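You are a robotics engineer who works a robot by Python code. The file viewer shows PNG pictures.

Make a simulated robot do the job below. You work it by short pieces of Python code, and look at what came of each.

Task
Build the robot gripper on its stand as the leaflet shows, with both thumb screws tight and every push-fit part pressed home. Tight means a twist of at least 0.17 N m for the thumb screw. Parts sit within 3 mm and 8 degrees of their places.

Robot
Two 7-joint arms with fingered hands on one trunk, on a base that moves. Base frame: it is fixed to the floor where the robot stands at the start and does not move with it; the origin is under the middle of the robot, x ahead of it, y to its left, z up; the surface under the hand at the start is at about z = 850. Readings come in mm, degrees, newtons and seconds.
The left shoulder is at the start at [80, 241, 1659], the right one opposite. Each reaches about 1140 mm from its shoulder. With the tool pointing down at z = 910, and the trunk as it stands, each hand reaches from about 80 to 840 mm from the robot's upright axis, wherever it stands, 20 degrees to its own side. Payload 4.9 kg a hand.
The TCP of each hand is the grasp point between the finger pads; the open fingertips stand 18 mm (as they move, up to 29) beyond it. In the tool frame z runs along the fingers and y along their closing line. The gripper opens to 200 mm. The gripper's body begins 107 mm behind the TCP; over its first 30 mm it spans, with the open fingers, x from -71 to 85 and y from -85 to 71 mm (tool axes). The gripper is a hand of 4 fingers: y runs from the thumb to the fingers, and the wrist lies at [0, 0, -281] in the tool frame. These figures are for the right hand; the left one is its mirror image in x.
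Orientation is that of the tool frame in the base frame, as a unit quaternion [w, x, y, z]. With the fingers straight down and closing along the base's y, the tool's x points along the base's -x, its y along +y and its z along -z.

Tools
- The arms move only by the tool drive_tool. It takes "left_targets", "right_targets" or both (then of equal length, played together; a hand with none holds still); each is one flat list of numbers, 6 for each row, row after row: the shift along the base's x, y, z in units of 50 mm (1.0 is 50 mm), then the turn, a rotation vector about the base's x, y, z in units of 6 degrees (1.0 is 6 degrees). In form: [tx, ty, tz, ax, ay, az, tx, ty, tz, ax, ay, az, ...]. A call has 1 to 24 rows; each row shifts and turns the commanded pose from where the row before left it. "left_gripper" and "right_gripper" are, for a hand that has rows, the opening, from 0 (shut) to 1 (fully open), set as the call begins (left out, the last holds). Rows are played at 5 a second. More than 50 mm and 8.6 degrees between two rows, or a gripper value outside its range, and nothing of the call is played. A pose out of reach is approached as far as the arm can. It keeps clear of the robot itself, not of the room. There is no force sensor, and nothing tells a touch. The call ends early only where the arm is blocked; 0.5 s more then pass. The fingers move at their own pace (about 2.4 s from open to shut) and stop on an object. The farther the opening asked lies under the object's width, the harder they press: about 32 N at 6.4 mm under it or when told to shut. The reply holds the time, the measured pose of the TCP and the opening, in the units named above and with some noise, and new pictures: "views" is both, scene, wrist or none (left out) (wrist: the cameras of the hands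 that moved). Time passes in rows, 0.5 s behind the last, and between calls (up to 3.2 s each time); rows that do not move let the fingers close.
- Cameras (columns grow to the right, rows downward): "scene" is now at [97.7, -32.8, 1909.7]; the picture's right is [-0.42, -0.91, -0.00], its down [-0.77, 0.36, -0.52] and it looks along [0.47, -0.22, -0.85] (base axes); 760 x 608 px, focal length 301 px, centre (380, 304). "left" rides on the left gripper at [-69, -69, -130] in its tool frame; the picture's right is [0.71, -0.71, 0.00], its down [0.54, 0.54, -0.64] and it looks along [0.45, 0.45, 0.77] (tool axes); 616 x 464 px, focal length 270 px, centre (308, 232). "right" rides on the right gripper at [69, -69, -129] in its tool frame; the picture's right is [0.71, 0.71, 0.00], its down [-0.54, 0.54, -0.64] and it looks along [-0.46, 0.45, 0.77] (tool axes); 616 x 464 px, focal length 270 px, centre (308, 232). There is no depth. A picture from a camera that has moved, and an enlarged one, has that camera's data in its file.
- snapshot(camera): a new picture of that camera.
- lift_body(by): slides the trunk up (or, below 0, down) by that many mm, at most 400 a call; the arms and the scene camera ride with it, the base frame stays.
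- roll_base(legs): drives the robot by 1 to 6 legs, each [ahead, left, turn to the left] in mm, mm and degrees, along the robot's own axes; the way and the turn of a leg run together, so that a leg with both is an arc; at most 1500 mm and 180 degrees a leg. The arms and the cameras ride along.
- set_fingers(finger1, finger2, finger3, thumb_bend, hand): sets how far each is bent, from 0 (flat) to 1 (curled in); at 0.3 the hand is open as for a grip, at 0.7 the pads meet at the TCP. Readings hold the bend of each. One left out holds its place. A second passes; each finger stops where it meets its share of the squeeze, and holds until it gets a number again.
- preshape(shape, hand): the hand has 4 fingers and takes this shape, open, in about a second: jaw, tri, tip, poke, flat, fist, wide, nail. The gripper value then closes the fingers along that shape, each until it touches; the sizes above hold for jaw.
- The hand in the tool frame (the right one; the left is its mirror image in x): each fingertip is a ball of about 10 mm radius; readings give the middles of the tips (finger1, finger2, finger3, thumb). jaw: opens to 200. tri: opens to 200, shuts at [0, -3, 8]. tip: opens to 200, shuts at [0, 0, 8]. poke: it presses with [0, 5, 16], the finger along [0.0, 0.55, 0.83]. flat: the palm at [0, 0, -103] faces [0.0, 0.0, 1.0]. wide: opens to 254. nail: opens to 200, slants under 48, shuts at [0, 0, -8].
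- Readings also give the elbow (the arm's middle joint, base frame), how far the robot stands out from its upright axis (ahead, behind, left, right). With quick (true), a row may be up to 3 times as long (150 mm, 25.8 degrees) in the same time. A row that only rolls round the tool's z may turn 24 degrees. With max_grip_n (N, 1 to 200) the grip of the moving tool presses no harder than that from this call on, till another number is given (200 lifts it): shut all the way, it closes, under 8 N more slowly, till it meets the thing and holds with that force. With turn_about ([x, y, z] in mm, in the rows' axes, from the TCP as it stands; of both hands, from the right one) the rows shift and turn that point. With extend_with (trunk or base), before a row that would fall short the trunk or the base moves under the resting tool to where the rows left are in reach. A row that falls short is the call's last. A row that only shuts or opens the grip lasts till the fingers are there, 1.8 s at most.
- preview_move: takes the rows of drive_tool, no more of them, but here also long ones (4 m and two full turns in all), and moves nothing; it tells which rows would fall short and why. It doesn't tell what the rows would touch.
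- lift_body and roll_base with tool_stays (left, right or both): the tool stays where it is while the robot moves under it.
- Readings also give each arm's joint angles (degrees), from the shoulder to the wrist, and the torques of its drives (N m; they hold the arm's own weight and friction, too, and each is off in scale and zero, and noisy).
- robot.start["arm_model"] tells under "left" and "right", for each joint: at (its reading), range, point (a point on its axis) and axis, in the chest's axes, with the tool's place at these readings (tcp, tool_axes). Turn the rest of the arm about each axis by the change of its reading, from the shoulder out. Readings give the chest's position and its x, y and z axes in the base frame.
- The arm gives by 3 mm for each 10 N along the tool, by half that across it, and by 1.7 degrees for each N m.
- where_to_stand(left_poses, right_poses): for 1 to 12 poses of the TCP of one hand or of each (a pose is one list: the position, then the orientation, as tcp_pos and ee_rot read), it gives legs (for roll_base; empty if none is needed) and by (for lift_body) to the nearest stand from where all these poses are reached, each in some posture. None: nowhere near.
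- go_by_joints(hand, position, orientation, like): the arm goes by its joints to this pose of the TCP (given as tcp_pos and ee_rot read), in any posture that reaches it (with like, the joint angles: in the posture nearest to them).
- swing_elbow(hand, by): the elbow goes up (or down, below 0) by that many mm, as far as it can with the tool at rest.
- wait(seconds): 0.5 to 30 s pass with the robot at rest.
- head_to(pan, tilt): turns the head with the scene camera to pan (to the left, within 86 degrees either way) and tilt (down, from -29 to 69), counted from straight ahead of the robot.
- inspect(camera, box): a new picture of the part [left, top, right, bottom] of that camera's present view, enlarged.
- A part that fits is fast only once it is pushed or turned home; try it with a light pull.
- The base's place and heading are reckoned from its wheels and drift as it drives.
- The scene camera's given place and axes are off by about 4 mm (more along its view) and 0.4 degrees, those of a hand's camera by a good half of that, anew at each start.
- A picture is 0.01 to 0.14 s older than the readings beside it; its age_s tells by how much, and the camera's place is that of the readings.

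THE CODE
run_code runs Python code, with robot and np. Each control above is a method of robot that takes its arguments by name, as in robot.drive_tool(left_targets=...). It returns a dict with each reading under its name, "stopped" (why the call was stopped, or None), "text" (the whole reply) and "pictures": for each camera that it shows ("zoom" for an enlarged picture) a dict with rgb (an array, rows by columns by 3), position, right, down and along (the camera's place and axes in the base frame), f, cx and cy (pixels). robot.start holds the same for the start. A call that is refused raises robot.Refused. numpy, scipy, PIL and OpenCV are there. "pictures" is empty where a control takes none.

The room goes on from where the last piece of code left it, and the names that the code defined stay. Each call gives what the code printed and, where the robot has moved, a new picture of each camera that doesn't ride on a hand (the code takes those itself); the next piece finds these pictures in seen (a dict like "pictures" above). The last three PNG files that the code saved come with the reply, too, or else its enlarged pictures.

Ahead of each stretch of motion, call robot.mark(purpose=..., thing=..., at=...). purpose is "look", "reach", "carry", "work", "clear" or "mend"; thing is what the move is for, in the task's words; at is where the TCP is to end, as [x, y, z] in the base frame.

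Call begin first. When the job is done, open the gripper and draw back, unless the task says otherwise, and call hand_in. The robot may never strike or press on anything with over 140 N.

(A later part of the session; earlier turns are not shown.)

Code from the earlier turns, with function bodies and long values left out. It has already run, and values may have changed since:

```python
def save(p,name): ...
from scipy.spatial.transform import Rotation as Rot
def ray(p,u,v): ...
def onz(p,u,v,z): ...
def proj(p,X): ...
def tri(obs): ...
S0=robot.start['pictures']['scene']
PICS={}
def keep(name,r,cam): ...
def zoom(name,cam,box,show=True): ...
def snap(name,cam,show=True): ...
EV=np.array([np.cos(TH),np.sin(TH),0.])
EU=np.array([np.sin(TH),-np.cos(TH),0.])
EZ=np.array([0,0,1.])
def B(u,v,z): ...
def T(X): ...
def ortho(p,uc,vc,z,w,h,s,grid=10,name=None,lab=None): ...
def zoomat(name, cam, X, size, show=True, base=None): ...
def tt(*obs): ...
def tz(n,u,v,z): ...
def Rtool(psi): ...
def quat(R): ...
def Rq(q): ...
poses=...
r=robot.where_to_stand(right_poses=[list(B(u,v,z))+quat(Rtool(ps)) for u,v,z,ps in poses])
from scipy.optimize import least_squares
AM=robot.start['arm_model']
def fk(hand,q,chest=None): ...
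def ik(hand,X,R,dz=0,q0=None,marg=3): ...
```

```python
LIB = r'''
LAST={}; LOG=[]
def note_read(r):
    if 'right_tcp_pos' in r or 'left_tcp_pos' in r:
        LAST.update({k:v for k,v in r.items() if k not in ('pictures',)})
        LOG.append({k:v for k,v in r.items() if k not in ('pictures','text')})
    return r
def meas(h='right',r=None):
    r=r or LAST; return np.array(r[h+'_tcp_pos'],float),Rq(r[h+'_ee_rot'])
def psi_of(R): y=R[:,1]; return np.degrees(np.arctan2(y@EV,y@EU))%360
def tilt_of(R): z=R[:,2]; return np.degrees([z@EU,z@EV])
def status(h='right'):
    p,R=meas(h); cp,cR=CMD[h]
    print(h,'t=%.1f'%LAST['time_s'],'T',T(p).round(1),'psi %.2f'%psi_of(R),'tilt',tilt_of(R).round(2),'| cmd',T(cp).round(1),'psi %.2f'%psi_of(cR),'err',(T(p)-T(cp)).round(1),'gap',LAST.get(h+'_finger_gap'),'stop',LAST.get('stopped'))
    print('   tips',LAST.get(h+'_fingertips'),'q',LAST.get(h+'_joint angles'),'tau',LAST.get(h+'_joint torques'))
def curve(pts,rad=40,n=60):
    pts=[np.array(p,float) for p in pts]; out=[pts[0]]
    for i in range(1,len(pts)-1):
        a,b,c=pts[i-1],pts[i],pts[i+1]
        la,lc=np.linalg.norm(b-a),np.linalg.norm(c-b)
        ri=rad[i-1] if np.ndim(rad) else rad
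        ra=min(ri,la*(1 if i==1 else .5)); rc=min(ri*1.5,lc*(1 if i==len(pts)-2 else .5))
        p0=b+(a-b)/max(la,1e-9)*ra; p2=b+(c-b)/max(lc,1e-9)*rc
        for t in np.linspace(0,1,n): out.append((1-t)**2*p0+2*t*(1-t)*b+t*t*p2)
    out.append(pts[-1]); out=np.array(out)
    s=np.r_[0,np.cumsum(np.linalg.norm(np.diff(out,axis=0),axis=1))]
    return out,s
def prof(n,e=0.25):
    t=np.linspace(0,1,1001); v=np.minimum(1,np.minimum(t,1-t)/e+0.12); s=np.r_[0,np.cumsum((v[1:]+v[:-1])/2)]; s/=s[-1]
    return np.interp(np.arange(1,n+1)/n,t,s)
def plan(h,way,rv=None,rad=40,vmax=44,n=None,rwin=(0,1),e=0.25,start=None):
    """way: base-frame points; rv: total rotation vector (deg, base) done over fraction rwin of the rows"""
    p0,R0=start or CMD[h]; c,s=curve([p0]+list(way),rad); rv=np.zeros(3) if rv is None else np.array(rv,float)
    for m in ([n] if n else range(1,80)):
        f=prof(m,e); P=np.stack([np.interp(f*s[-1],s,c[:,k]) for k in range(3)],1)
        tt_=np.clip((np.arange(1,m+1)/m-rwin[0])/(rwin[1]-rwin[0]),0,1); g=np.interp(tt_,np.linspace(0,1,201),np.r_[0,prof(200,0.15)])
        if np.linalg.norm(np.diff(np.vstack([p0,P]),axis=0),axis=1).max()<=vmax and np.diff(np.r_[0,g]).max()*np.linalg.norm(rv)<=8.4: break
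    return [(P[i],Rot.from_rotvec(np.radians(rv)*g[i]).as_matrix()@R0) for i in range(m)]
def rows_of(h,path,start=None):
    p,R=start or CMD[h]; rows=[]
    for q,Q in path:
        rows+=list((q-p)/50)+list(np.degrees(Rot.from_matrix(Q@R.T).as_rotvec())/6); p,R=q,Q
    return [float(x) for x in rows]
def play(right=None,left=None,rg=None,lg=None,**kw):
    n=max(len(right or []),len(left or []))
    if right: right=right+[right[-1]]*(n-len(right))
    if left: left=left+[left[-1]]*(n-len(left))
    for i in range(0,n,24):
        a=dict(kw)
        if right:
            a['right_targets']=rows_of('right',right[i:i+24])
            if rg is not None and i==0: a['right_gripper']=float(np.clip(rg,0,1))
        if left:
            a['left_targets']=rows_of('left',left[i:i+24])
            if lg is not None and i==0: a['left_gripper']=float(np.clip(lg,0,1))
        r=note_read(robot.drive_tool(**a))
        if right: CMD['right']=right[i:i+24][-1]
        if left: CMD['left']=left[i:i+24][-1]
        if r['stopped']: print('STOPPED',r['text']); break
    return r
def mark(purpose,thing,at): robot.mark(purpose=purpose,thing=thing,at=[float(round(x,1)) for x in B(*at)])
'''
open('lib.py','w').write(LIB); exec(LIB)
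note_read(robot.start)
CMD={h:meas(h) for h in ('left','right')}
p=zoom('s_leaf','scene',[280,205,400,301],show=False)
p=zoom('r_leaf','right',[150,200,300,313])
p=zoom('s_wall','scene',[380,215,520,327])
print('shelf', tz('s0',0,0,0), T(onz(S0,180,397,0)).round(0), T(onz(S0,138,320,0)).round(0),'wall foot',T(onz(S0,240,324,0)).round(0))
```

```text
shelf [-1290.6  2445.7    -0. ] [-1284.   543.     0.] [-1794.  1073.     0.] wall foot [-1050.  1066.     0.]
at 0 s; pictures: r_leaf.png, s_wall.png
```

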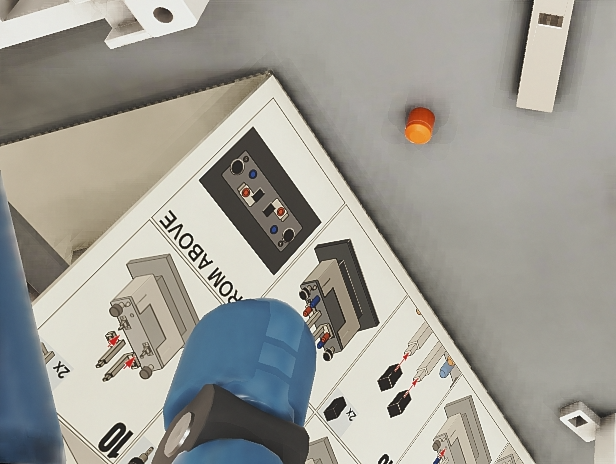

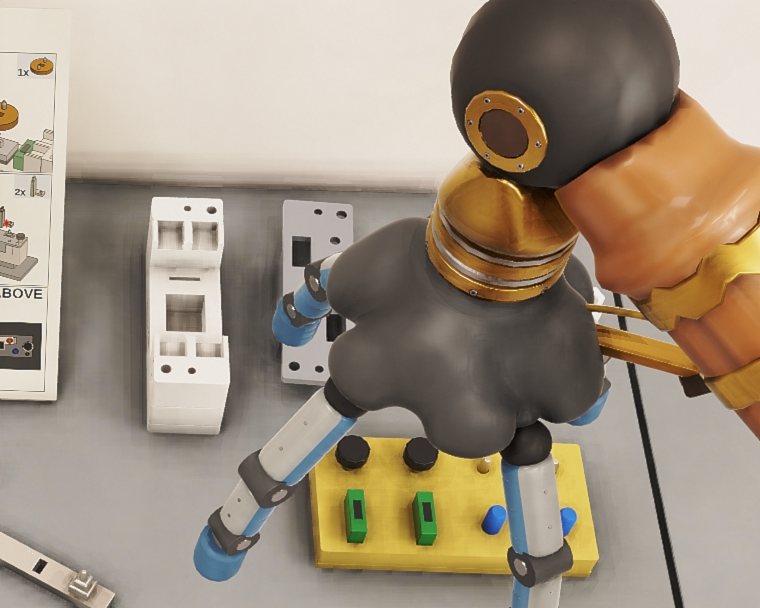

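```python
mark('reach','housing',(104,884,882))
r=note_read(robot.preshape(shape='tip',hand='right')); print(r['text'])
r=note_read(robot.lift_body(by=-130)); print(r['text'])
p=snap('r1','right')
```

```text
time_s: 0.9
left_tcp_pos: [586.9, 26.5, 1086.0]
left_ee_rot: [-0.001, 0.0, 1.0, 0.001]
left_finger_gap: 199.8
left_shape: jaw
left_bend: [0.3, 0.3, 0.3, 0.3]
left_fingertips: [[-109.3, -0.1, 7.8], [0.1, 110.1, 8.5], [110.0, -0.7, 8.1], [0.2, -110.3, 7.5]]
left_joint angles: [-24.2, 14.8, 1.6, 99.6, -0.5, -114.3, 112.4]
left_joint torques: [-0.23, 22.85, 0.1, 10.14, -0.1, 0.14, 0.24]
left_elbow: [221.9, 179.1, 1235.4]
right_tcp_pos: [414.5, -416.2, 1181.4]
right_ee_rot: [-0.001, 0.0, 1.0, 0.001]
right_finger_gap: 199.9
right_shape: tip
right_bend: [0.0, 0.3, 0.0, 0.3]
right_fingertips: [[144.8, 0.0, -11.7], [0.4, 108.8, 7.6], [-144.9, 0.6, -12.6], [0.6, -110.1, 8.2]]
right_joint angles: [-74.2, -40.8, 79.3, 132.7, 45.1, -115.1, -68.7]
right_joint torques: [0.2, -13.28, 10.08, 7.93, -0.24, -0.21, -0.03]
right_elbow: [41.1, -527.3, 1314.3]
trunk travel left (down, up): [-676.0, 164.0]
robot x, y, heading: [0.8, 0.7, 0.2]
stands out: [708.0, 300.0, 341.0, 618.0]
chest position: [5.0, -4.2, 1659.2]
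chest axes: [[1.0, 0.0, -0.0027], [0.0, 1.0, 0.0019], [0.0027, -0.0019, 1.0]]
head pan, tilt: [-25.1, 58.4]
time_s: 3.0
left_tcp_pos: [587.4, 27.4, 958.2]
left_ee_rot: [-0.001, 0.0, 1.0, 0.001]
left_finger_gap: 199.8
left_shape: jaw
left_bend: [0.3, 0.3, 0.3, 0.3]
left_fingertips: [[-109.3, -0.1, 7.8], [0.1, 110.1, 8.5], [110.0, -0.7, 8.1], [0.2, -110.3, 7.5]]
left_joint angles: [-24.2, 14.7, 1.6, 99.8, -0.5, -114.4, 112.4]
left_joint torques: [-0.13, 23.09, 0.15, 9.64, -0.06, 0.19, 0.24]
left_elbow: [219.8, 178.9, 1106.9]
right_tcp_pos: [414.7, -418.1, 1052.7]
right_ee_rot: [-0.001, 0.0, 1.0, 0.001]
right_finger_gap: 199.4
right_shape: tip
right_bend: [0.0, 0.3, 0.0, 0.3]
right_fingertips: [[146.6, 0.0, -12.6], [0.4, 108.8, 7.6], [-146.5, -0.2, -12.0], [0.6, -110.1, 8.2]]
right_joint angles: [-74.2, -40.9, 79.4, 132.7, 45.2, -115.0, -68.7]
right_joint torques: [-0.24, -13.12, 9.74, 7.58, -0.3, -0.17, 0.03]
right_elbow: [42.6, -528.9, 1184.7]
trunk travel left (down, up): [-546.0, 294.0]
robot x, y, heading: [0.8, 0.7, 0.2]
stands out: [707.0, 300.0, 341.0, 619.0]
chest position: [4.4, -3.2, 1528.8]
chest axes: [[1.0, 0.0, -0.0026], [0.0, 1.0, 0.0019], [0.0026, -0.0019, 1.0]]
head pan, tilt: [-25.1, 58.4]
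at 3 s; pictures: scene, r1.png
```

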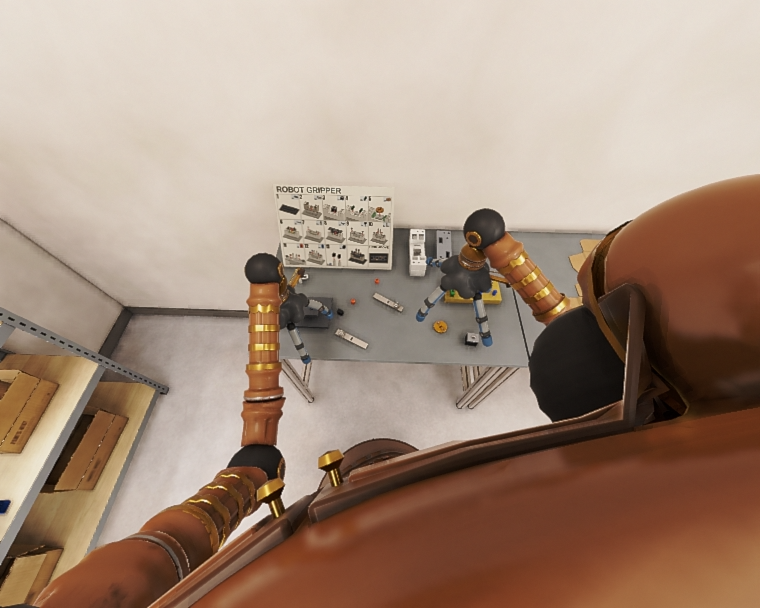

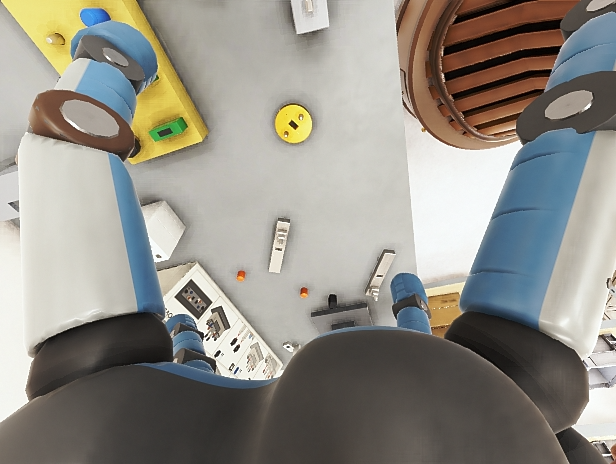

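```python
def camtool(p,h='right',r=None):
    tp,R=meas(h,r); return (R.T@(p['position']-tp)).round(2),(R.T@np.stack([p['right'],p['down'],p['along']],1)).round(4)
print(camtool(PICS['r0'],r=LOG[0])); print(camtool(PICS['r1']))
p=zoom('r1_disc','right',[255,95,335,155])
p=zoom('r1_sl','right',[230,210,330,285])
p=zoom('r1_mot','right',[270,0,350,60])
p=zoom('r1_body','right',[130,195,230,270],show=False)
p=zoom('r1_tray','right',[120,70,240,160],show=False)
CMD={h:meas(h) for h in ('left','right')}
CMD['right']=(CMD['right'][0],Rtool(207)); CMD['left']=(CMD['left'][0],Rtool(207))
# left parking pose
az=np.radians(20); pit=np.radians(15)
hd=np.sin(az)*EU+np.cos(az)*EV
zt=np.cos(pit)*hd+np.sin(pit)*EZ; nn=np.sin(pit)*hd-np.cos(pit)*EZ   # n: from camera toward the tool axis = (x+y)/sqrt2
sd=np.cross(zt,nn)  # (y-x)/sqrt2
RL=np.stack([(nn-sd)/2**.5,(nn+sd)/2**.5,zt],1); print(np.linalg.det(RL))
PL=B(-459,227,965)-RL@np.array([-69,-69,-130]); print(T(PL))
rvL=np.degrees(Rot.from_matrix(RL@CMD['left'][1].T).as_rotvec()); print(rvL,np.linalg.norm(rvL))
pl=plan('left',[B(-395,380,965),PL],rvL,rad=100)
for P_,R_ in pl:
    tips=np.array(LAST['left_fingertips'])@R_.T+P_; t_=T(tips); i=t_[:,2].argmin(); print(T(P_).round(0),t_[i].round(0))
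pr=plan('right',[B(104,800,1030),B(104,880,985)],[0,0,-27],rad=100,n=len(pl))
r=robot.preview_move(left_targets=rows_of('left',pl),right_targets=rows_of('right',pr)); print(r['text'])
```

```text
(array([  68.45,  -70.15, -127.4 ]), array([[ 7.069e-01, -5.418e-01, -4.545e-01],
       [ 7.073e-01,  5.421e-01,  4.538e-01],
       [ 5.000e-04, -6.423e-01,  7.665e-01]]))
(array([  67.75,  -67.25, -126.8 ]), array([[ 7.074e-01, -5.418e-01, -4.539e-01],
       [ 7.068e-01,  5.424e-01,  4.543e-01],
       [ 1.000e-04, -6.422e-01,  7.666e-01]]))
1.0
[-407.41443215  368.73018285  904.390723  ]
[-75.53353933 -72.94189105  -1.40618201] 105.01339144203443
[-294.  508.  958.] [-392.  458.  946.]
[-299.  501.  959.] [-397.  453.  938.]
[-308.  490.  959.] [-404.  446.  928.]
[-318.  477.  960.] [-413.  437.  919.]
[-329.  463.  961.] [-422.  430.  911.]
[-340.  450.  961.] [-430.  424.  903.]
[-350.  436.  961.] [-438.  419.  896.]
[-361.  423.  959.] [-446.  414.  889.]
[-372.  410.  955.] [-453.  411.  881.]
[-382.  397.  949.] [-460.  408.  872.]
[-391.  386.  940.] [-466.  408.  862.]
[-399.  377.  928.] [-470.  409.  850.]
[-404.  372.  917.] [-471.  414.  840.]
[-406.  370.  909.] [-471.  420.  834.]
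[-407.  369.  904.] [-471.  422.  831.]
right hand would fall short: row 9, 10, 11, 12, 13, 14, 15 (row 9: joint 1 at its end (1 is at the shoulder); short by 8.0 mm and 0.0 degrees; another posture of the arm reaches the last pose; with extend_with the robot looks for a place from which the rows are in reach)
left fingertips at the last pose, as now bent (base frame): [[560.0, 258.0, 981.0], [588.0, 229.0, 831.0], [474.0, 123.0, 831.0], [447.0, 152.0, 981.0]]
right fingertips at the last pose, as now bent (base frame): [[606.0, -424.0, 997.0], [786.0, -393.0, 976.0], [866.0, -556.0, 997.0], [686.0, -588.0, 976.0]]
at 3 s; pictures: scene, r1_disc.png, r1_sl.png, r1_mot.png
```

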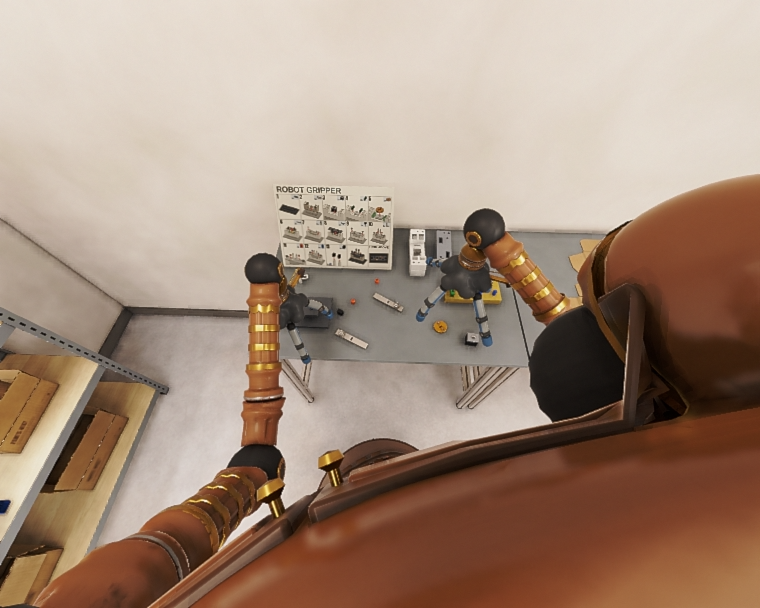

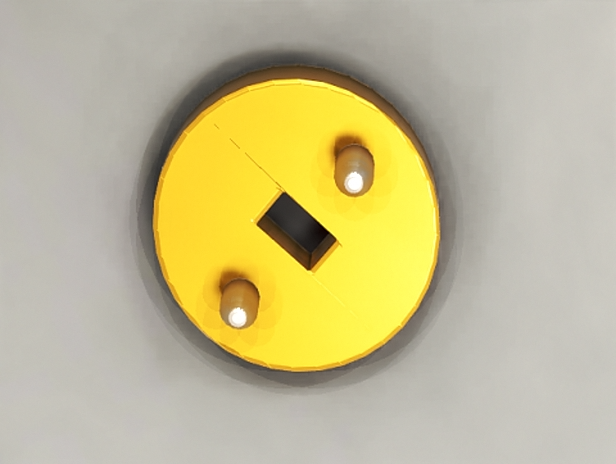

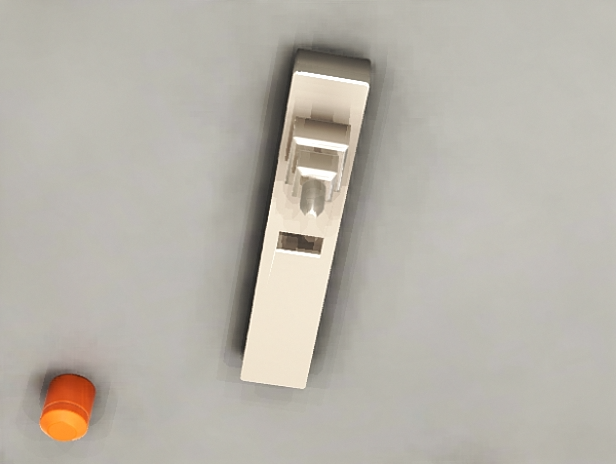

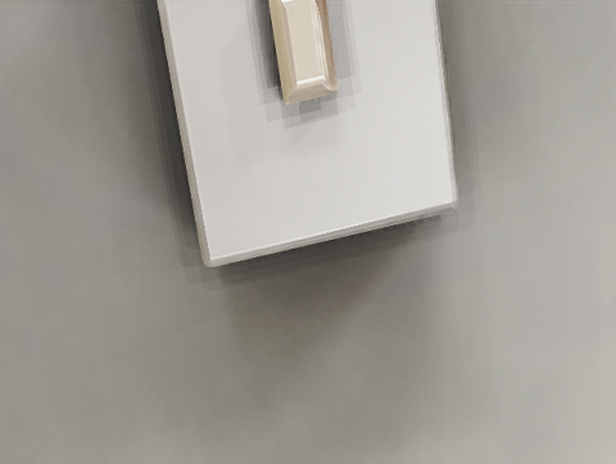

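```python
def prev(h,path):
    t=robot.preview_move(**{h+'_targets':rows_of(h,path[:24])})['text']; return t.split('\n')[0]
for way in ([B(140,600,990),B(104,760,985),B(104,880,985)],[B(183,600,980),B(150,760,980),B(104,880,985)],[B(260,700,1000),B(104,880,985)],[B(60,620,1000),B(104,880,985)],[B(104,880,985)]):
    pr=plan('right',way,[0,0,-27],rad=100,n=15); print([T(w) for w in way][0].round(0),prev('right',pr))
q0=np.array(LAST['right_joint angles'])
for tgt in [(130,720,1000),(104,800,1000)]:
    q1,e=ik('right',B(*tgt),Rtool(185),-130,q0=[0,15,15,85,-5,-105,-80]); print(q1.round(0),e)
    for s in np.linspace(0,1,6):
        p_,R_,pts=fk('right',q0+(q1-q0)*s,LAST['chest position']); print('  ',T(p_).round(0),tilt_of(R_).round(0),round(psi_of(R_)),T(pts[3]).round(0))
```

```text
[140. 600. 990.] right hand would fall short: row 10, 11, 12, 13, 14, 15 (row 10: joint 1 at its end (1 is at the shoulder); short by 30.0 mm and 2.0 degrees; another posture of the arm reaches the last pose; with extend_with the robot looks for a place from which the rows are in reach)
[183. 600. 980.] right hand would fall short: row 10, 11, 12, 13, 14, 15 (row 10: joint 1 at its end (1 is at the shoulder); short by 7.0 mm and 0.0 degrees; another posture of the arm reaches the last pose; with extend_with the robot looks for a place from which the rows are in reach)
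[ 260.  700. 1000.] right hand would fall short: row 11, 12, 13, 14, 15 (row 11: joint 1 at its end (1 is at the shoulder); short by 25.0 mm and 2.0 degrees; another posture of the arm reaches the last pose; with extend_with the robot looks for a place from which the rows are in reach)
[  60.  620. 1000.] right hand would fall short: row 9, 10, 11, 12, 13, 14, 15 (row 9: joint 1 at its end (1 is at the shoulder); short by 29.0 mm and 2.0 degrees; another posture of the arm reaches the last pose; with extend_with the robot looks for a place from which the rows are in reach)
[104. 880. 985.] right hand would fall short: row 10, 11, 12, 13, 14, 15 (row 10: joint 1 at its end (1 is at the shoulder); short by 20.0 mm and 1.0 degrees; another posture of the arm reaches the last pose; with extend_with the robot looks for a place from which the rows are in reach)
[ -30.   32.   71.  104.  -33. -112. -119.] 0.0005254623909147807
   [ 183.  556. 1054.] [-0.  0.] 207 [ 452.  276. 1186.]
   [ 180.  581. 1003.] [-2.  3.] 200 [ 367.  229. 1124.]
   [169. 604. 966.] [-2.  4.] 193 [ 263.  212. 1089.]
   [152. 632. 948.] [-1.  3.] 189 [ 156.  228. 1083.]
   [135. 670. 958.] [-1.  2.] 186 [  60.  276. 1106.]
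   [ 129.  719. 1000.] [-0.  0.] 185 [ -11.  348. 1158.]
[  -9.   31.   41.   89.  -22. -112. -105.] 0.0005770981690401247
   [ 183.  556. 1054.] [-0.  0.] 207 [ 452.  276. 1186.]
   [177. 549. 968.] [-3. -4.] 197 [ 368.  214. 1123.]
   [140. 559. 910.] [-5. -6.] 191 [ 262.  197. 1088.]
   [ 95. 605. 892.] [-6. -6.] 187 [ 159.  230. 1083.]
   [ 73. 691. 922.] [-5. -4.] 186 [  83.  305. 1108.]
   [ 103.  799. 1000.] [-0.  0.] 185 [  51.  405. 1161.]
at 3 s; pictures: scene
```

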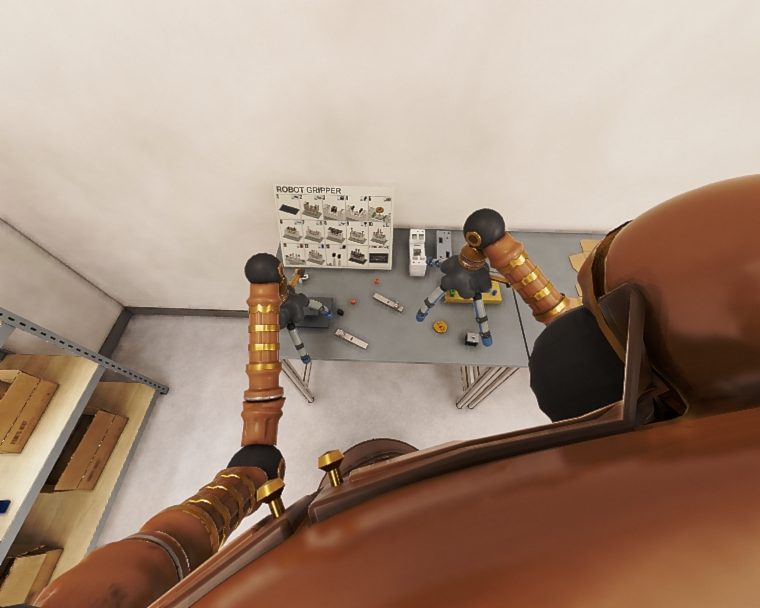

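```python
def ikq3(hand,X,R,q3,chest,q0):
    def f(x):
        q=np.insert(x,2,q3); p,Rr,_=fk(hand,q,chest); return np.r_[p-X,Rot.from_matrix(Rr@R.T).as_rotvec()*300]
    s=least_squares(f,np.delete(q0,2)); return np.insert(s.x,2,q3),np.linalg.norm(s.fun)
for tgt in [(150,680,985),(140,720,975),(280,535,960),(177,580,940),(-315,622,1020),(-125,525,940)]:
    print(tgt); q=np.array([-80,-20,80,110,20,-110,-40.])
    for q3 in (90,80,70,55,40,20,0):
        q,e=ikq3('right',B(*tgt),Rtool(190),q3,LAST['chest position'],q)
        print('  ',q.round(0),round(e,1),T(fk('right',q,LAST['chest position'])[2][3]).round(0))
```

```text
(150, 680, 985)
   [ -94.  -41.   90.  109.   43. -105.  -56.] 0.0 [ 410.  366. 1192.]
   [-95. -55.  80. 109.  54. -93. -46.] 0.0 [ 464.  408. 1267.]
   [-100.  -70.   70.  109.   64.  -79.  -38.] 0.0 [ 488.  459. 1361.]
   [-110.  -89.   55.  109.   75.  -58.  -29.] 0.0 [ 461.  528. 1495.]
   [-121. -102.   40.  109.   85.  -39.  -25.] 0.0 [ 389.  573. 1588.]
   [-139. -111.   20.  109.   99.  -19.  -26.] 0.0 [ 272.  602. 1654.]
   [-156. -114.    0.  109.  360.    5. -277.] 0.0 [ 154.  605. 1674.]
(140, 720, 975)
   [-100.  -47.   90.  102.   48.  -98.  -54.] 0.0 [ 415.  411. 1225.]
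   [-101.  -59.   80.  102.   58.  -88.  -46.] 0.0 [ 452.  449. 1294.]
   [-105.  -72.   70.  102.   67.  -75.  -40.] 0.0 [ 465.  491. 1375.]
   [-114.  -88.   55.  102.   80.  -56.  -34.] 0.0 [ 435.  547. 1491.]
   [-124. -100.   40.  102.   91.  -39.  -32.] 0.0 [ 368.  585. 1575.]
   [-140. -109.   20.  102.  112.  -20.  -39.] 0.0 [ 260.  609. 1637.]
   [-157. -112.    0.  102.  180.  -10.  -96.] 0.0 [ 148.  610. 1656.]
(280, 535, 960)
   [ -47.    0.   90.  120.   -0. -125. -116.] 39.2 [ 190.  220. 1082.]
   [ -47.  -15.   80.  121.   18. -121.  -97.] 31.7 [ 295.  190. 1095.]
   [ -47.  -29.   70.  124.   30. -112.  -82.] 9.8 [ 387.  161. 1132.]
   [ -20.  -14.   55.  126.   13. -117. -101.] 0.0 [ 262.  149. 1089.]
   [  -1.   -9.   40.  126.    7. -118. -108.] 0.0 [ 222.  156. 1083.]
   [  21.   -8.   20.  126.    3. -118. -113.] 0.0 [ 195.  162. 1081.]
   [  43.   -7.    0.  126.    0. -119. -116.] 0.0 [ 175.  167. 1080.]
(177, 580, 940)
   [ -63.    0.   90.  116.   -0. -119. -100.] 23.3 [ 178.  222. 1082.]
   [ -63.  -14.   80.  117.   16. -116.  -83.] 16.2 [ 280.  222. 1094.]
   [ -55.  -17.   70.  120.   17. -113.  -81.] 0.0 [ 297.  203. 1096.]
   [ -33.   -8.   55.  120.    7. -115.  -92.] 0.0 [ 226.  192. 1083.]
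   [ -16.   -5.   40.  120.    4. -115.  -95.] 0.0 [ 206.  190. 1081.]
   [   6.   -4.   20.  120.    2. -116.  -98.] 0.0 [ 190.  190. 1080.]
   [  27.   -4.    0.  120.    0. -116. -100.] 0.0 [ 178.  190. 1080.]
(-315, 622, 1020)
   [-159.  -65.   90.   83.   65.  -87.  -11.] 0.0 [  96.  580. 1340.]
   [-160.  -73.   80.   83.   74.  -78.   -8.] 0.0 [  89.  600. 1395.]
   [-162.  -82.   70.   83.   84.  -69.   -6.] 0.0 [  72.  610. 1451.]
   [-168.  -93.   55.   83.   98.  -56.   -6.] 0.0 [  32.  605. 1528.]
   [-176. -101.   40.   83.  115.  -44.  -11.] 0.0 [ -17.  581. 1586.]
   [-188. -108.   20.   83.  143.  -32.  -26.] 0.0 [ -83.  531. 1632.]
   [-201. -110.    0.   83.  180.  -28.  -52.] 0.0 [-145.  469. 1647.]
(-125, 525, 940)
   [ -88.   23.   90.  112.  -24. -110.  -84.] 0.0 [   5.  145. 1116.]
   [ -85.   13.   80.  112.  -14. -113.  -73.] 0.0 [  63.  177. 1095.]
   [ -79.    8.   70.  112.   -9. -114.  -68.] 0.0 [  91.  196. 1089.]
   [ -66.    6.   55.  112.   -5. -115.  -64.] 0.0 [ 110.  211. 1086.]
   [ -52.    4.   40.  112.   -3. -115.  -62.] 0.0 [ 120.  219. 1085.]
   [ -34.    4.   20.  112.   -1. -115.  -60.] 0.0 [ 128.  225. 1085.]
   [ -14.    3.    0.  112.    0. -115.  -59.] 0.0 [ 134.  231. 1085.]
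at 3 s; pictures: none, as the robot has not moved
```

```python
q0=np.array(LAST['right_joint angles'])
for tgt in [(140,700,985),(130,740,1000),(140,660,975),(104,800,1000)]:
    print(tgt); q=np.array([10,25,10,85,-5,-110,-90.])
    for q3 in (0,20,40,55,70,80,90):
        q,e=ikq3('right',B(*tgt),Rtool(185),q3,LAST['chest position'],q)
        tr=np.array([T(fk('right',q0+(q-q0)*s,LAST['chest position'])[0]) for s in np.linspace(0,1,21)])
        print('  ',q.round(0),round(e,1),'elbow',T(fk('right',q,LAST['chest position'])[2][3]).round(0),'lowest',tr[tr[:,2].argmin()].round(0))
```

```text
(140, 700, 985)
   [  23.   13.    0.  106.    0. -119.  -91.] 0.0 elbow [ 168.  320. 1102.] lowest [ 92. 496. 906.]
   [   6.   14.   20.  106.   -5. -119.  -96.] 0.0 elbow [ 140.  318. 1103.] lowest [114. 535. 913.]
   [ -11.   16.   40.  106.  -12. -118. -101.] 0.0 elbow [ 105.  318. 1108.] lowest [137. 566. 925.]
   [ -22.   20.   55.  106.  -18. -117. -107.] 0.0 elbow [  69.  320. 1116.] lowest [146. 601. 936.]
   [ -31.   27.   70.  106.  -27. -113. -116.] 0.0 elbow [  17.  326. 1136.] lowest [157. 629. 948.]
   [ -35.   34.   80.  106.  -36. -109. -124.] 0.0 elbow [ -32.  336. 1164.] lowest [161. 656. 955.]
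   [ -37.   45.   90.  106.  -46. -101. -133.] 0.0 elbow [ -87.  357. 1213.] lowest [168. 678. 960.]
(130, 740, 1000)
   [  22.   18.    0.  101.    0. -119.  -90.] 0.0 elbow [ 163.  360. 1118.] lowest [ 82. 495. 902.]
   [   6.   19.   20.  101.   -7. -119.  -96.] 0.0 elbow [ 126.  358. 1120.] lowest [103. 536. 907.]
   [  -9.   22.   40.  101.  -16. -117. -104.] 0.0 elbow [  81.  357. 1128.] lowest [121. 581. 917.]
   [ -20.   27.   55.  101.  -24. -115. -111.] 0.0 elbow [  39.  360. 1142.] lowest [137. 608. 927.]
   [ -28.   35.   70.  101.  -35. -110. -120.] 0.0 elbow [ -18.  368. 1171.] lowest [150. 638. 938.]
   [ -31.   43.   80.  101.  -44. -104. -127.] 0.0 elbow [ -62.  380. 1206.] lowest [155. 667. 945.]
   [ -32.   53.   90.  101.  -53.  -96. -134.] 0.0 elbow [-106.  400. 1260.] lowest [163. 692. 949.]
(140, 660, 975)
   [  22.    8.    0.  112.    0. -119.  -90.] 0.0 elbow [ 170.  280. 1091.] lowest [110. 483. 911.]
   [   4.    8.   20.  112.   -3. -119.  -93.] 0.0 elbow [ 152.  279. 1092.] lowest [128. 520. 920.]
   [ -14.   10.   40.  112.   -7. -119.  -97.] 0.0 elbow [ 130.  278. 1093.] lowest [142. 559. 933.]
   [ -26.   12.   55.  112.  -11. -118. -102.] 0.0 elbow [ 104.  278. 1097.] lowest [149. 591. 945.]
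   [ -37.   18.   70.  112.  -18. -116. -109.] 0.0 elbow [  62.  281. 1107.] lowest [154. 621. 957.]
   [ -42.   24.   80.  112.  -26. -114. -116.] 0.0 elbow [  15.  287. 1124.] lowest [156. 641. 964.]
   [ -44.   35.   90.  112.  -37. -107. -127.] 0.0 elbow [ -52.  304. 1164.] lowest [158. 657. 968.]
(104, 800, 1000)
   [  20.   26.    0.   89.    0. -115.  -88.] 0.0 elbow [ 151.  411. 1144.] lowest [ 47. 510. 884.]
   [   6.   27.   20.   89.  -10. -114.  -96.] 0.0 elbow [ 106.  407. 1148.] lowest [ 72. 554. 884.]
   [  -8.   31.   40.   89.  -21. -112. -104.] 0.0 elbow [  55.  406. 1161.] lowest [103. 587. 892.]
   [ -16.   36.   55.   89.  -31. -109. -112.] 0.0 elbow [  10.  409. 1181.] lowest [113. 629. 899.]
   [ -23.   44.   70.   89.  -42. -103. -120.] 0.0 elbow [ -42.  417. 1217.] lowest [132. 657. 907.]
   [ -26.   51.   80.   89.  -51.  -97. -125.] 0.0 elbow [ -77.  428. 1255.] lowest [138. 687. 911.]
   [ -26.   60.   90.   89.  -60.  -90. -131.] 0.0 elbow [-108.  444. 1305.] lowest [156. 700. 912.]
at 3 s; pictures: none, as the robot has not moved
```

```python
ch=np.array(LAST['chest position'])+[0,0,60]
for tgt in [(140,700,985),(130,740,990),(104,800,990)]:
    print(tgt); q=np.array([10,25,10,85,-5,-110,-90.])
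    for q3 in (0,20,40,55,70):
        q,e=ikq3('right',B(*tgt),Rtool(185),q3,ch,q)
        tr=np.array([T(fk('right',q0+(q-q0)*s,ch)[0]) for s in np.linspace(0,1,21)])
        print('  ',q.round(0),round(e,1),'elbow',T(fk('right',q,ch)[2][3]).round(0),'lowest',tr[tr[:,2].argmin()].round(0))
for u,v,z,ps in poses+[(-315,622,1030,90),(280,535,950,180),(-125,525,950,240)]:
    q,e=ikq3('right',B(u,v,z),Rtool(ps),10,ch,np.array([0,20,10,80,0,-100,-68+207-ps]))
    print((u,v,z,ps),q.round(0),round(e,1))
```

```text
(140, 700, 985)
   [  23.   10.    0.  101.    0. -111.  -91.] 0.0 elbow [ 170.  301. 1156.] lowest [ 90. 511. 936.]
   [   5.   11.   20.  101.   -4. -111.  -94.] 0.0 elbow [ 147.  300. 1157.] lowest [114. 550. 941.]
   [ -11.   13.   40.  101.   -9. -110.  -99.] 0.0 elbow [ 118.  299. 1160.] lowest [134. 591. 952.]
   [ -23.   16.   55.  101.  -14. -110. -104.] 0.0 elbow [  89.  301. 1166.] lowest [145. 624. 961.]
   [ -32.   22.   70.  101.  -22. -107. -111.] 0.0 elbow [  43.  306. 1179.] lowest [152. 655. 971.]
(130, 740, 990)
   [  22.   15.    0.   94.    0. -110.  -90.] 0.0 elbow [ 165.  339. 1169.] lowest [ 67. 527. 928.]
   [   6.   16.   20.   94.   -6. -110.  -95.] 0.0 elbow [ 133.  337. 1171.] lowest [ 95. 568. 932.]
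   [  -9.   19.   40.   94.  -13. -109. -101.] 0.0 elbow [  96.  337. 1176.] lowest [123. 595. 941.]
   [ -20.   23.   55.   94.  -20. -107. -107.] 0.0 elbow [  59.  340. 1186.] lowest [135. 632. 950.]
   [ -28.   30.   70.   94.  -29. -104. -115.] 0.0 elbow [   9.  348. 1208.] lowest [146. 667. 958.]
(104, 800, 990)
   [  20.   23.    0.   83.    0. -106.  -88.] 0.0 elbow [ 153.  395. 1195.] lowest [ 25. 549. 911.]
   [   6.   24.   20.   83.   -8. -106.  -95.] 0.0 elbow [ 113.  392. 1198.] lowest [ 68. 572. 910.]
   [  -7.   28.   40.   83.  -18. -104. -102.] 0.0 elbow [  67.  391. 1208.] lowest [ 93. 620. 916.]
   [ -16.   33.   55.   83.  -27. -102. -108.] 0.0 elbow [  27.  395. 1225.] lowest [116. 643. 922.]
   [ -22.   40.   70.   83.  -37.  -97. -116.] 0.0 elbow [ -20.  404. 1254.] lowest [130. 680. 928.]
(104, 883, 890, 180) [ 16.  37.  10.  47.  -6. -84. -87.] 0.0
(-315, 622, 920, 270) [ -27.   28.   10.   66.   -5.  -94. -135.] 0.0
(-315, 622, 1060, 90) [ -28.   31.   10.   81.   -6. -112.   44.] 0.0
(-390, 622, 960, 180) [-30.  38.  10.  56.  -6. -93. -41.] 0.0
(280, 535, 880, 180) [  31.  -11.   10.  109.    2.  -98. -103.] 0.0
(177, 580, 868, 150) [ 15.  -7.  10. 104.   1. -97. -58.] 0.0
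(215, 890, 890, 180) [ 26.  38.  10.  46.  -6. -83. -96.] 0.0
(420, 880, 890, 180) [  43.   46.   10.   32.   -7.  -77. -111.] 0.0
(-335, 765, 890, 110) [-15.  56.  10.  11.  -9. -65.  20.] 14.9
(-125, 525, 868, 240) [ -24.    0.   10.   96.   -0.  -97. -109.] 0.0
(380, 760, 890, 180) [  39.   21.   10.   73.   -4.  -94. -112.] 0.0
(280, 535, 1000, 180) [  32.   -8.   10.  124.    2. -115. -104.] 0.0
(-315, 622, 1030, 90) [ -28.   30.   10.   79.   -5. -108.   44.] 0.0
(280, 535, 950, 180) [  31.  -10.   10.  118.    2. -108. -104.] 0.0
(-125, 525, 950, 240) [ -24.    2.   10.  106.   -0. -108. -109.] 0.0
at 3 s; pictures: none, as the robot has not moved
```

```python
mark('reach','housing',(140,700,985))
r=note_read(robot.lift_body(by=60))
try:
    r=note_read(robot.go_by_joints(hand='right',position=[float(x) for x in B(140,700,985)],orientation=[float(x) for x in quat(Rtool(185))],like=[-3,12,30,101,-7,-110,-96]))
    print(r['text'])
    CMD['right']=(B(140,700,985),Rtool(185))
except robot.Refused as e: print('refused',e)
CMD['left']=(meas('left')[0],Rtool(207))
status(); p=snap('r2','right'); print(camtool(p))
```

```text
time_s: 9.9
left_tcp_pos: [586.8, 26.7, 1017.3]
left_ee_rot: [-0.001, 0.0, 1.0, 0.001]
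left_finger_gap: 199.8
left_shape: jaw
left_bend: [0.3, 0.3, 0.3, 0.3]
left_fingertips: [[-109.3, -0.1, 7.8], [0.1, 110.1, 8.5], [110.0, -0.7, 8.1], [0.2, -110.3, 7.5]]
left_joint angles: [-24.2, 14.7, 1.5, 99.9, -0.5, -114.5, 112.6]
left_joint torques: [-0.22, 23.41, 0.05, 9.82, -0.1, 0.12, 0.27]
left_elbow: [220.0, 178.9, 1168.1]
right_tcp_pos: [560.0, -442.7, 986.2]
right_ee_rot: [-0.002, 0.191, 0.982, 0.0]
right_finger_gap: 199.4
right_shape: tip
right_bend: [0.0, 0.3, 0.0, 0.3]
right_fingertips: [[146.6, 0.0, -12.6], [0.4, 108.8, 7.6], [-146.5, -0.2, -12.0], [0.6, -110.1, 8.2]]
right_joint angles: [-4.8, 11.5, 31.9, 101.6, -6.5, -111.3, -96.9]
right_joint torques: [-0.4, 16.56, -1.12, 11.42, -0.17, -0.23, 0.01]
right_elbow: [202.7, -251.0, 1157.1]
trunk travel left (down, up): [-606.0, 234.0]
robot x, y, heading: [0.8, 0.7, 0.2]
stands out: [712.0, 300.0, 343.0, 559.0]
chest position: [5.1, -2.1, 1588.3]
chest axes: [[1.0, 0.0, -0.0035], [0.0, 1.0, 0.0011], [0.0035, -0.0011, 1.0]]
head pan, tilt: [-25.1, 58.4]
right t=9.9 T [140.2 699.9 986.2] psi 184.99 tilt [ 0.06 -0.22] | cmd [140. 700. 985.] psi 185.00 err [ 0.2 -0.1  1.2] gap 199.4 stop None
   tips [[146.6, 0.0, -12.6], [0.4, 108.8, 7.6], [-146.5, -0.2, -12.0], [0.6, -110.1, 8.2]] q [-4.8, 11.5, 31.9, 101.6, -6.5, -111.3, -96.9] tau [-0.4, 16.56, -1.12, 11.42, -0.17, -0.23, 0.01]
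(array([  66.93,  -68.7 , -127.29]), array([[ 0.7086, -0.5417, -0.4522],
       [ 0.7057,  0.5427,  0.4555],
       [-0.0013, -0.6418,  0.7668]]))
at 10 s; pictures: scene, r2.png
```

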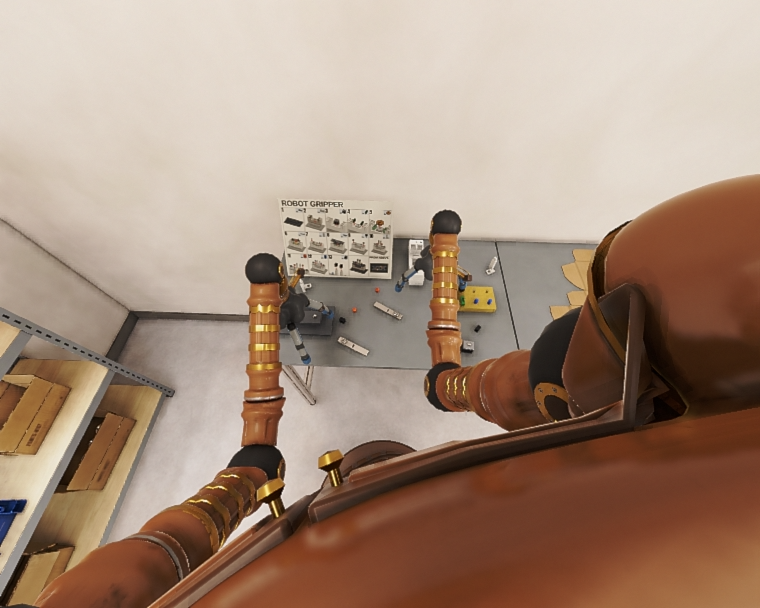

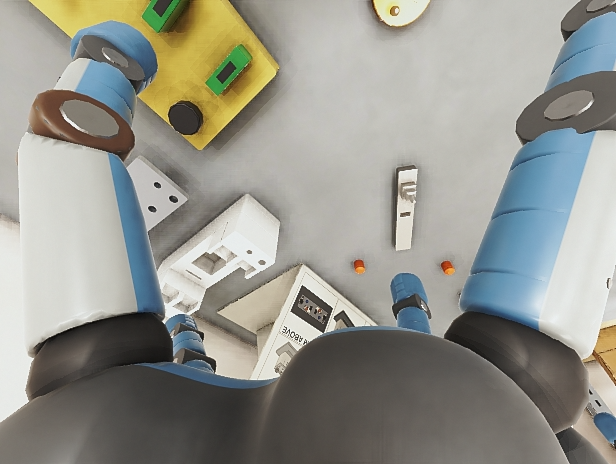

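```python
p=zoom('r2_body','right',[145,185,325,320])
p=zoom('r2_tray','right',[130,20,300,150])
p=zoom('r2_sl','right',[340,155,500,280],show=False)
p=zoom('s2_right','scene',[445,245,520,305],show=False)
p=zoom('s2_tray','scene',[450,275,510,323])
```

```text
at 10 s; pictures: r2_body.png, r2_tray.png, s2_tray.png
```

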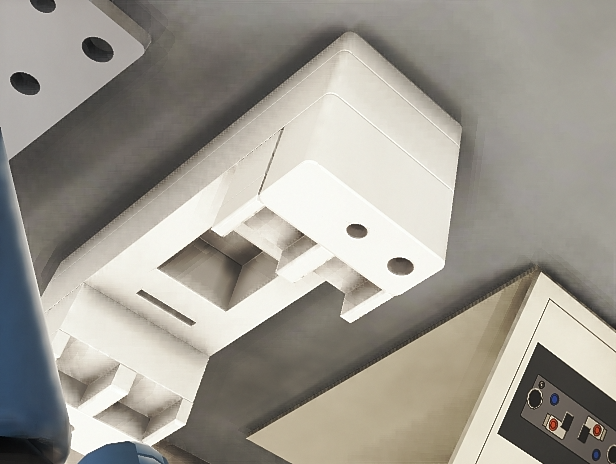

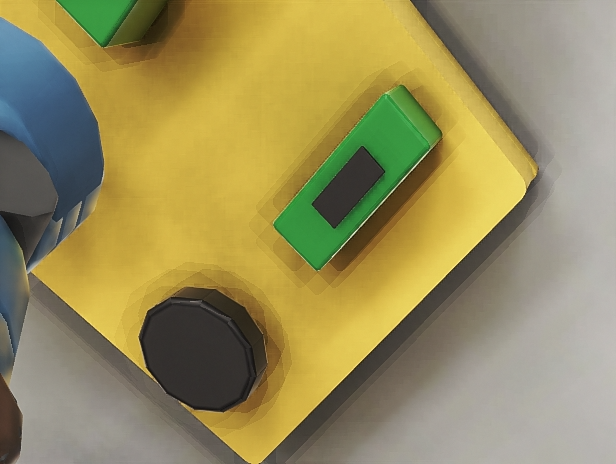

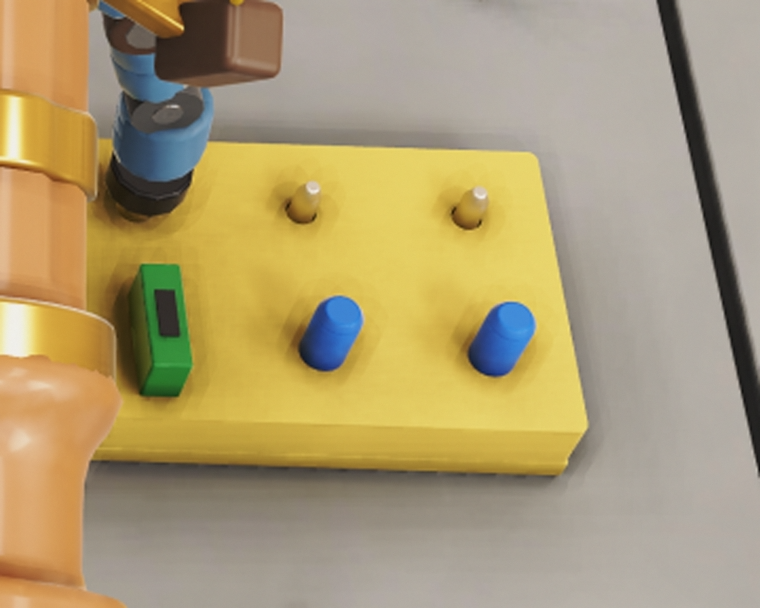

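```python
print('small hole',tt(('r2_body',356.5,231),('r_body',382,292)))
print('big hole',tt(('r2_body',400,266),('r_body',421,352)))
print('pocket far -u',tt(('r2_body',225,309),('r_body',156,363)))
print('pocket far +u',tt(('r2_body',157,267),('r_body',78,273)))
print('bottom +u',tt(('r2_body',351,30),('r_body',443,61)))
print('bottom -u',tt(('r2_body',463,127),('r_body',552,228)))
print('leaflet corner',tt(('r2_body',537,264),('r_leaf',270,71)))
for z in (846,850,854): print(z,[tz('r2_body',*q,z) for q in [(351,30),(463,127)]])
for z in (912,916,920): print(z,[tz('r2_body',*q,z) for q in [(356.5,231),(400,266),(309,158),(446,266)]])
for z in (880,884): print(z,[tz('r2_body',*q,z) for q in [(225,309),(157,267),(136,292),(190,326),(85,283),(210,355)]])
pl=plan('left',[B(-395,380,1000),PL],rvL,rad=100)
pr=plan('right',[B(106,820,985),B(104,884,965)],[0,0,-5],rad=60,n=len(pl))
r=robot.preview_move(left_targets=rows_of('left',pl),right_targets=rows_of('right',pr)); print(r['text'],len(pl))
```

```text
small hole (array([113.5, 795.3, 930.3]), array([0.08, 0.08]))
big hole (array([ 94.8, 798. , 928.1]), array([0.01, 0.01]))
pocket far -u (array([ 95. , 896.7, 888.6]), array([0.31, 0.31]))
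pocket far +u (array([123.6, 899.5, 886.2]), array([1.02, 1.02]))
bottom +u (array([160.2, 745.8, 934.1]), array([1.2, 1.2]))
bottom -u (array([ 93.8, 778.5, 877.3]), array([0.6, 0.6]))
leaflet corner (array([ 12.9, 817.7, 854.6]), array([0.11, 0.11]))
846 [array([131.8, 798.1, 846. ]), array([ 77.8, 797.7, 846. ])]
850 [array([133.1, 795.7, 850. ]), array([ 79.8, 795.3, 850. ])]
854 [array([134.3, 793.3, 854. ]), array([ 81.9, 793. , 854. ])]
912 [array([103.4, 810.8, 912. ]), array([ 84.4, 811.7, 912. ]), array([131.4, 799.7, 912. ]), array([ 75.1, 800.7, 912. ])]
916 [array([105.6, 807.4, 916. ]), array([ 87. , 808.3, 916. ]), array([133.1, 796.5, 916. ]), array([ 77.9, 797.6, 916. ])]
920 [array([107.8, 804. , 920. ]), array([ 89.5, 804.9, 920. ]), array([134.7, 793.3, 920. ]), array([ 80.6, 794.4, 920. ])]
880 [array([ 90.1, 906.5, 880. ]), array([120.1, 906.6, 880. ]), array([117.2, 924. , 880. ]), array([ 92.7, 924.8, 880. ]), array([132.1, 934.1, 880. ]), array([ 77. , 933.4, 880. ])]
884 [array([ 92.2, 901.9, 884. ]), array([121.7, 902.1, 884. ]), array([118.9, 919.1, 884. ]), array([ 94.8, 919.9, 884. ]), array([133.5, 929. , 884. ]), array([ 79.3, 928.3, 884. ])]
every row is in reach
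left fingertips at the last pose, as now bent (base frame): [[561.0, 259.0, 982.0], [589.0, 229.0, 832.0], [475.0, 123.0, 832.0], [447.0, 153.0, 982.0]]
right fingertips at the last pose, as now bent (base frame): [[610.0, -427.0, 978.0], [790.0, -397.0, 957.0], [870.0, -560.0, 978.0], [690.0, -592.0, 957.0]] 15
at 10 s; pictures: scene
```

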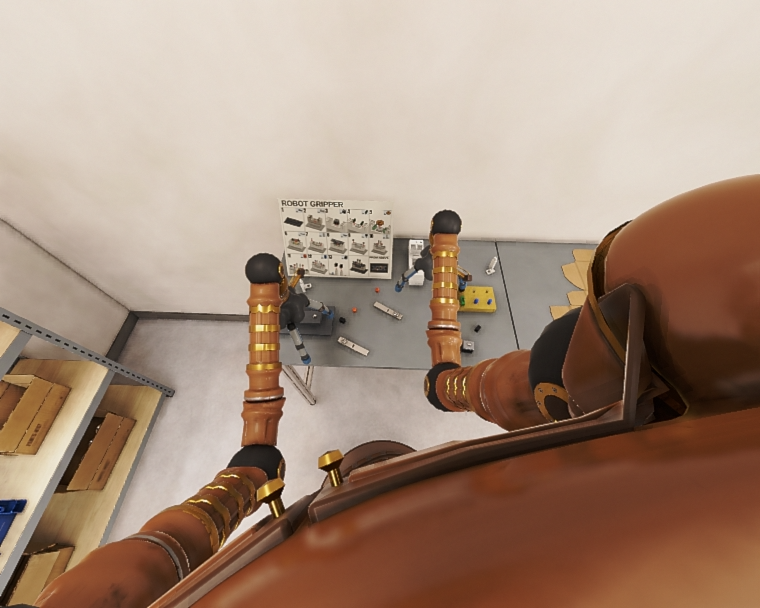

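```python
mark('reach','housing',(105,884,965))
pr=plan('right',[B(107,820,985),B(105,884,965)],[0,0,-5],rad=60,n=len(pl))
r=play(right=pr,left=pl,rg=0.45)
status('right'); status('left')
p=snap('r3','right'); print(camtool(p)); p=snap('l3','left'); print(camtool(p,'left'),T(p['position']))
```

```text
right t=14.0 T [103.6 883.7 965.9] psi 179.93 tilt [-0.14 -0.39] | cmd [105. 884. 965.] psi 180.00 err [-1.4 -0.3  0.9] gap 88.5 stop None
   tips [[143.8, -0.4, -12.0], [0.1, 54.4, 8.2], [-144.0, 0.6, -11.6], [-0.3, -53.5, 7.2]] q [6.3, 37.0, 27.9, 61.5, -16.3, -95.0, -93.6] tau [0.02, 29.57, -3.19, 11.53, -0.22, -0.24, -0.06]
left t=14.0 T [-408.4  366.8  904.3] psi 145.63 tilt [19.   52.04] | cmd [-407.4  368.7  904.4] psi 145.49 err [-1.  -2.  -0.1] gap 199.8 stop None
   tips [[-109.3, -0.1, 7.8], [0.1, 110.1, 8.5], [110.0, -0.7, 8.1], [0.2, -110.3, 7.5]] q [-0.4, -5.0, 26.9, 52.9, 113.7, -89.3, 1.3] tau [-0.43, 8.29, 0.45, 6.99, 1.31, -1.15, 0.3]
(array([  67.52,  -68.79, -128.12]), array([[ 7.067e-01, -5.405e-01, -4.565e-01],
       [ 7.075e-01,  5.402e-01,  4.557e-01],
       [ 2.000e-04, -6.449e-01,  7.642e-01]]))
(array([ -69.93,  -71.75, -129.52]), array([[ 7.076e-01,  5.408e-01,  4.547e-01],
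       [-7.066e-01,  5.411e-01,  4.560e-01],
       [ 6.000e-04, -6.440e-01,  7.651e-01]])) [-458.90502142  224.64648076  968.1       ]
at 14 s; pictures: scene, r3.png, l3.png
```

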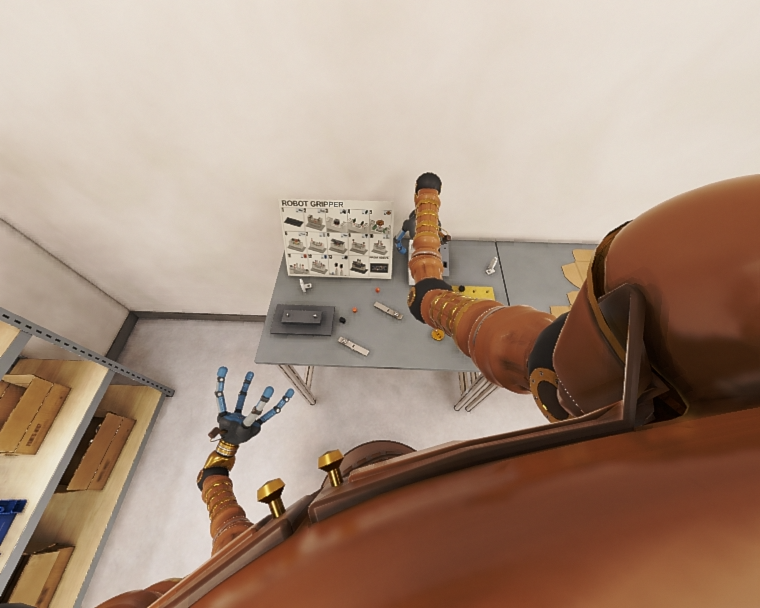

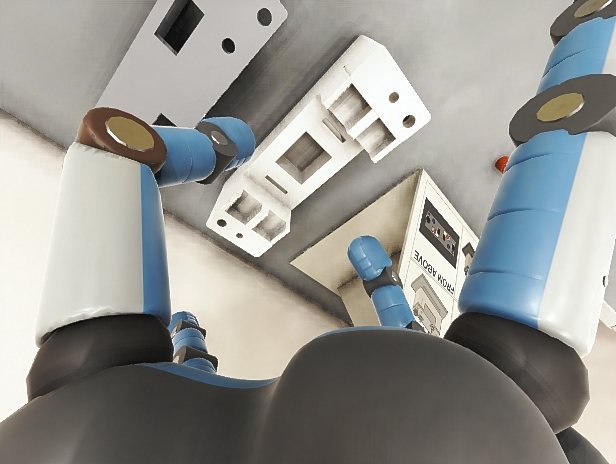

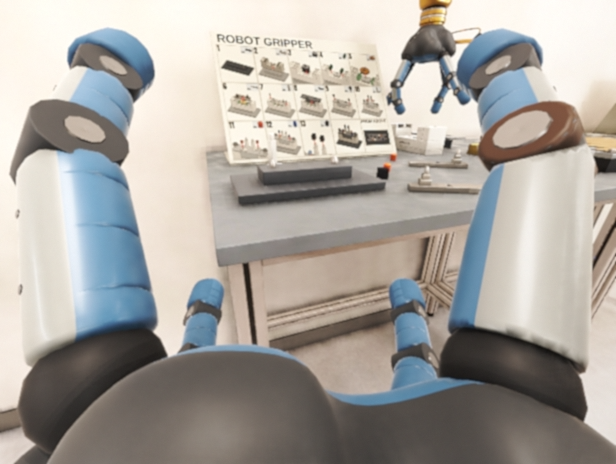

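```python
p=zoom('l3_stand','left',[250,130,360,213])
p=zoom('l3_body','left',[385,100,465,160])
p=zoom('r3_body','right',[180,25,480,265])
```

```text
at 14 s; pictures: l3_stand.png, l3_body.png, r3_body.png
```

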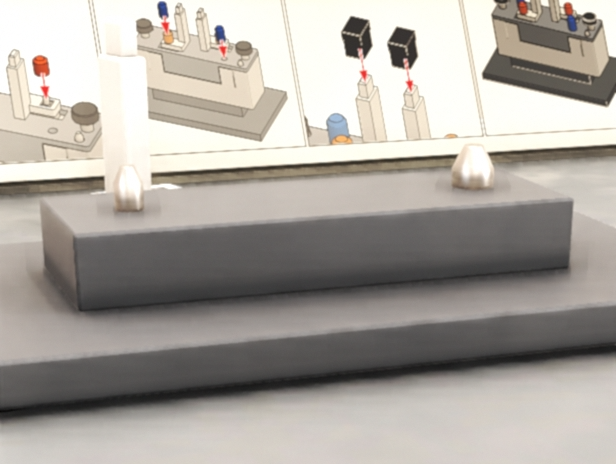

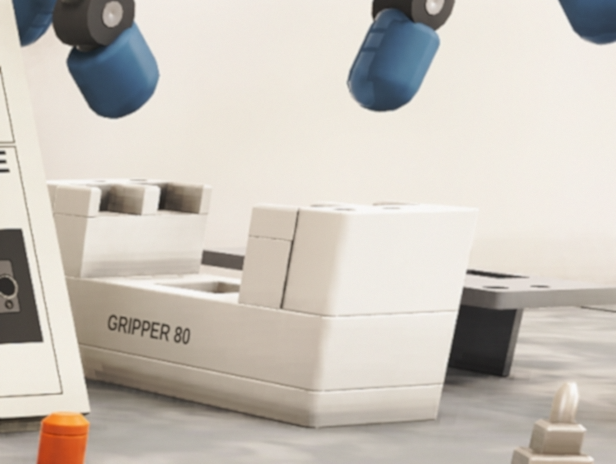

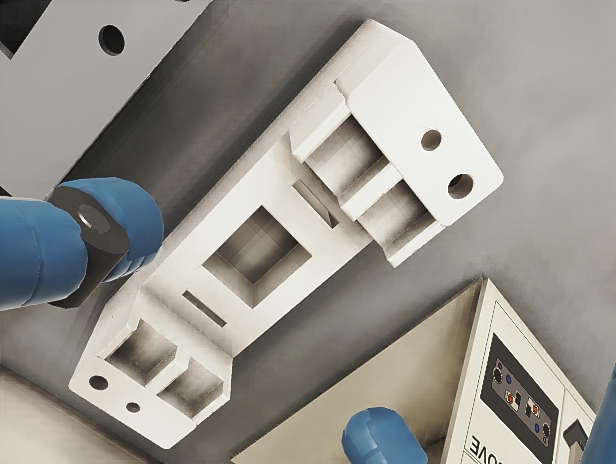

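```python
p=zoom('l3_leafa','left',[218,42,298,102])
p=zoom('l3_leafb','left',[300,50,385,114])
p=zoom('l3_leafc','left',[220,85,330,168])
```

```text
at 14 s; pictures: l3_leafa.png, l3_leafb.png, l3_leafc.png
```

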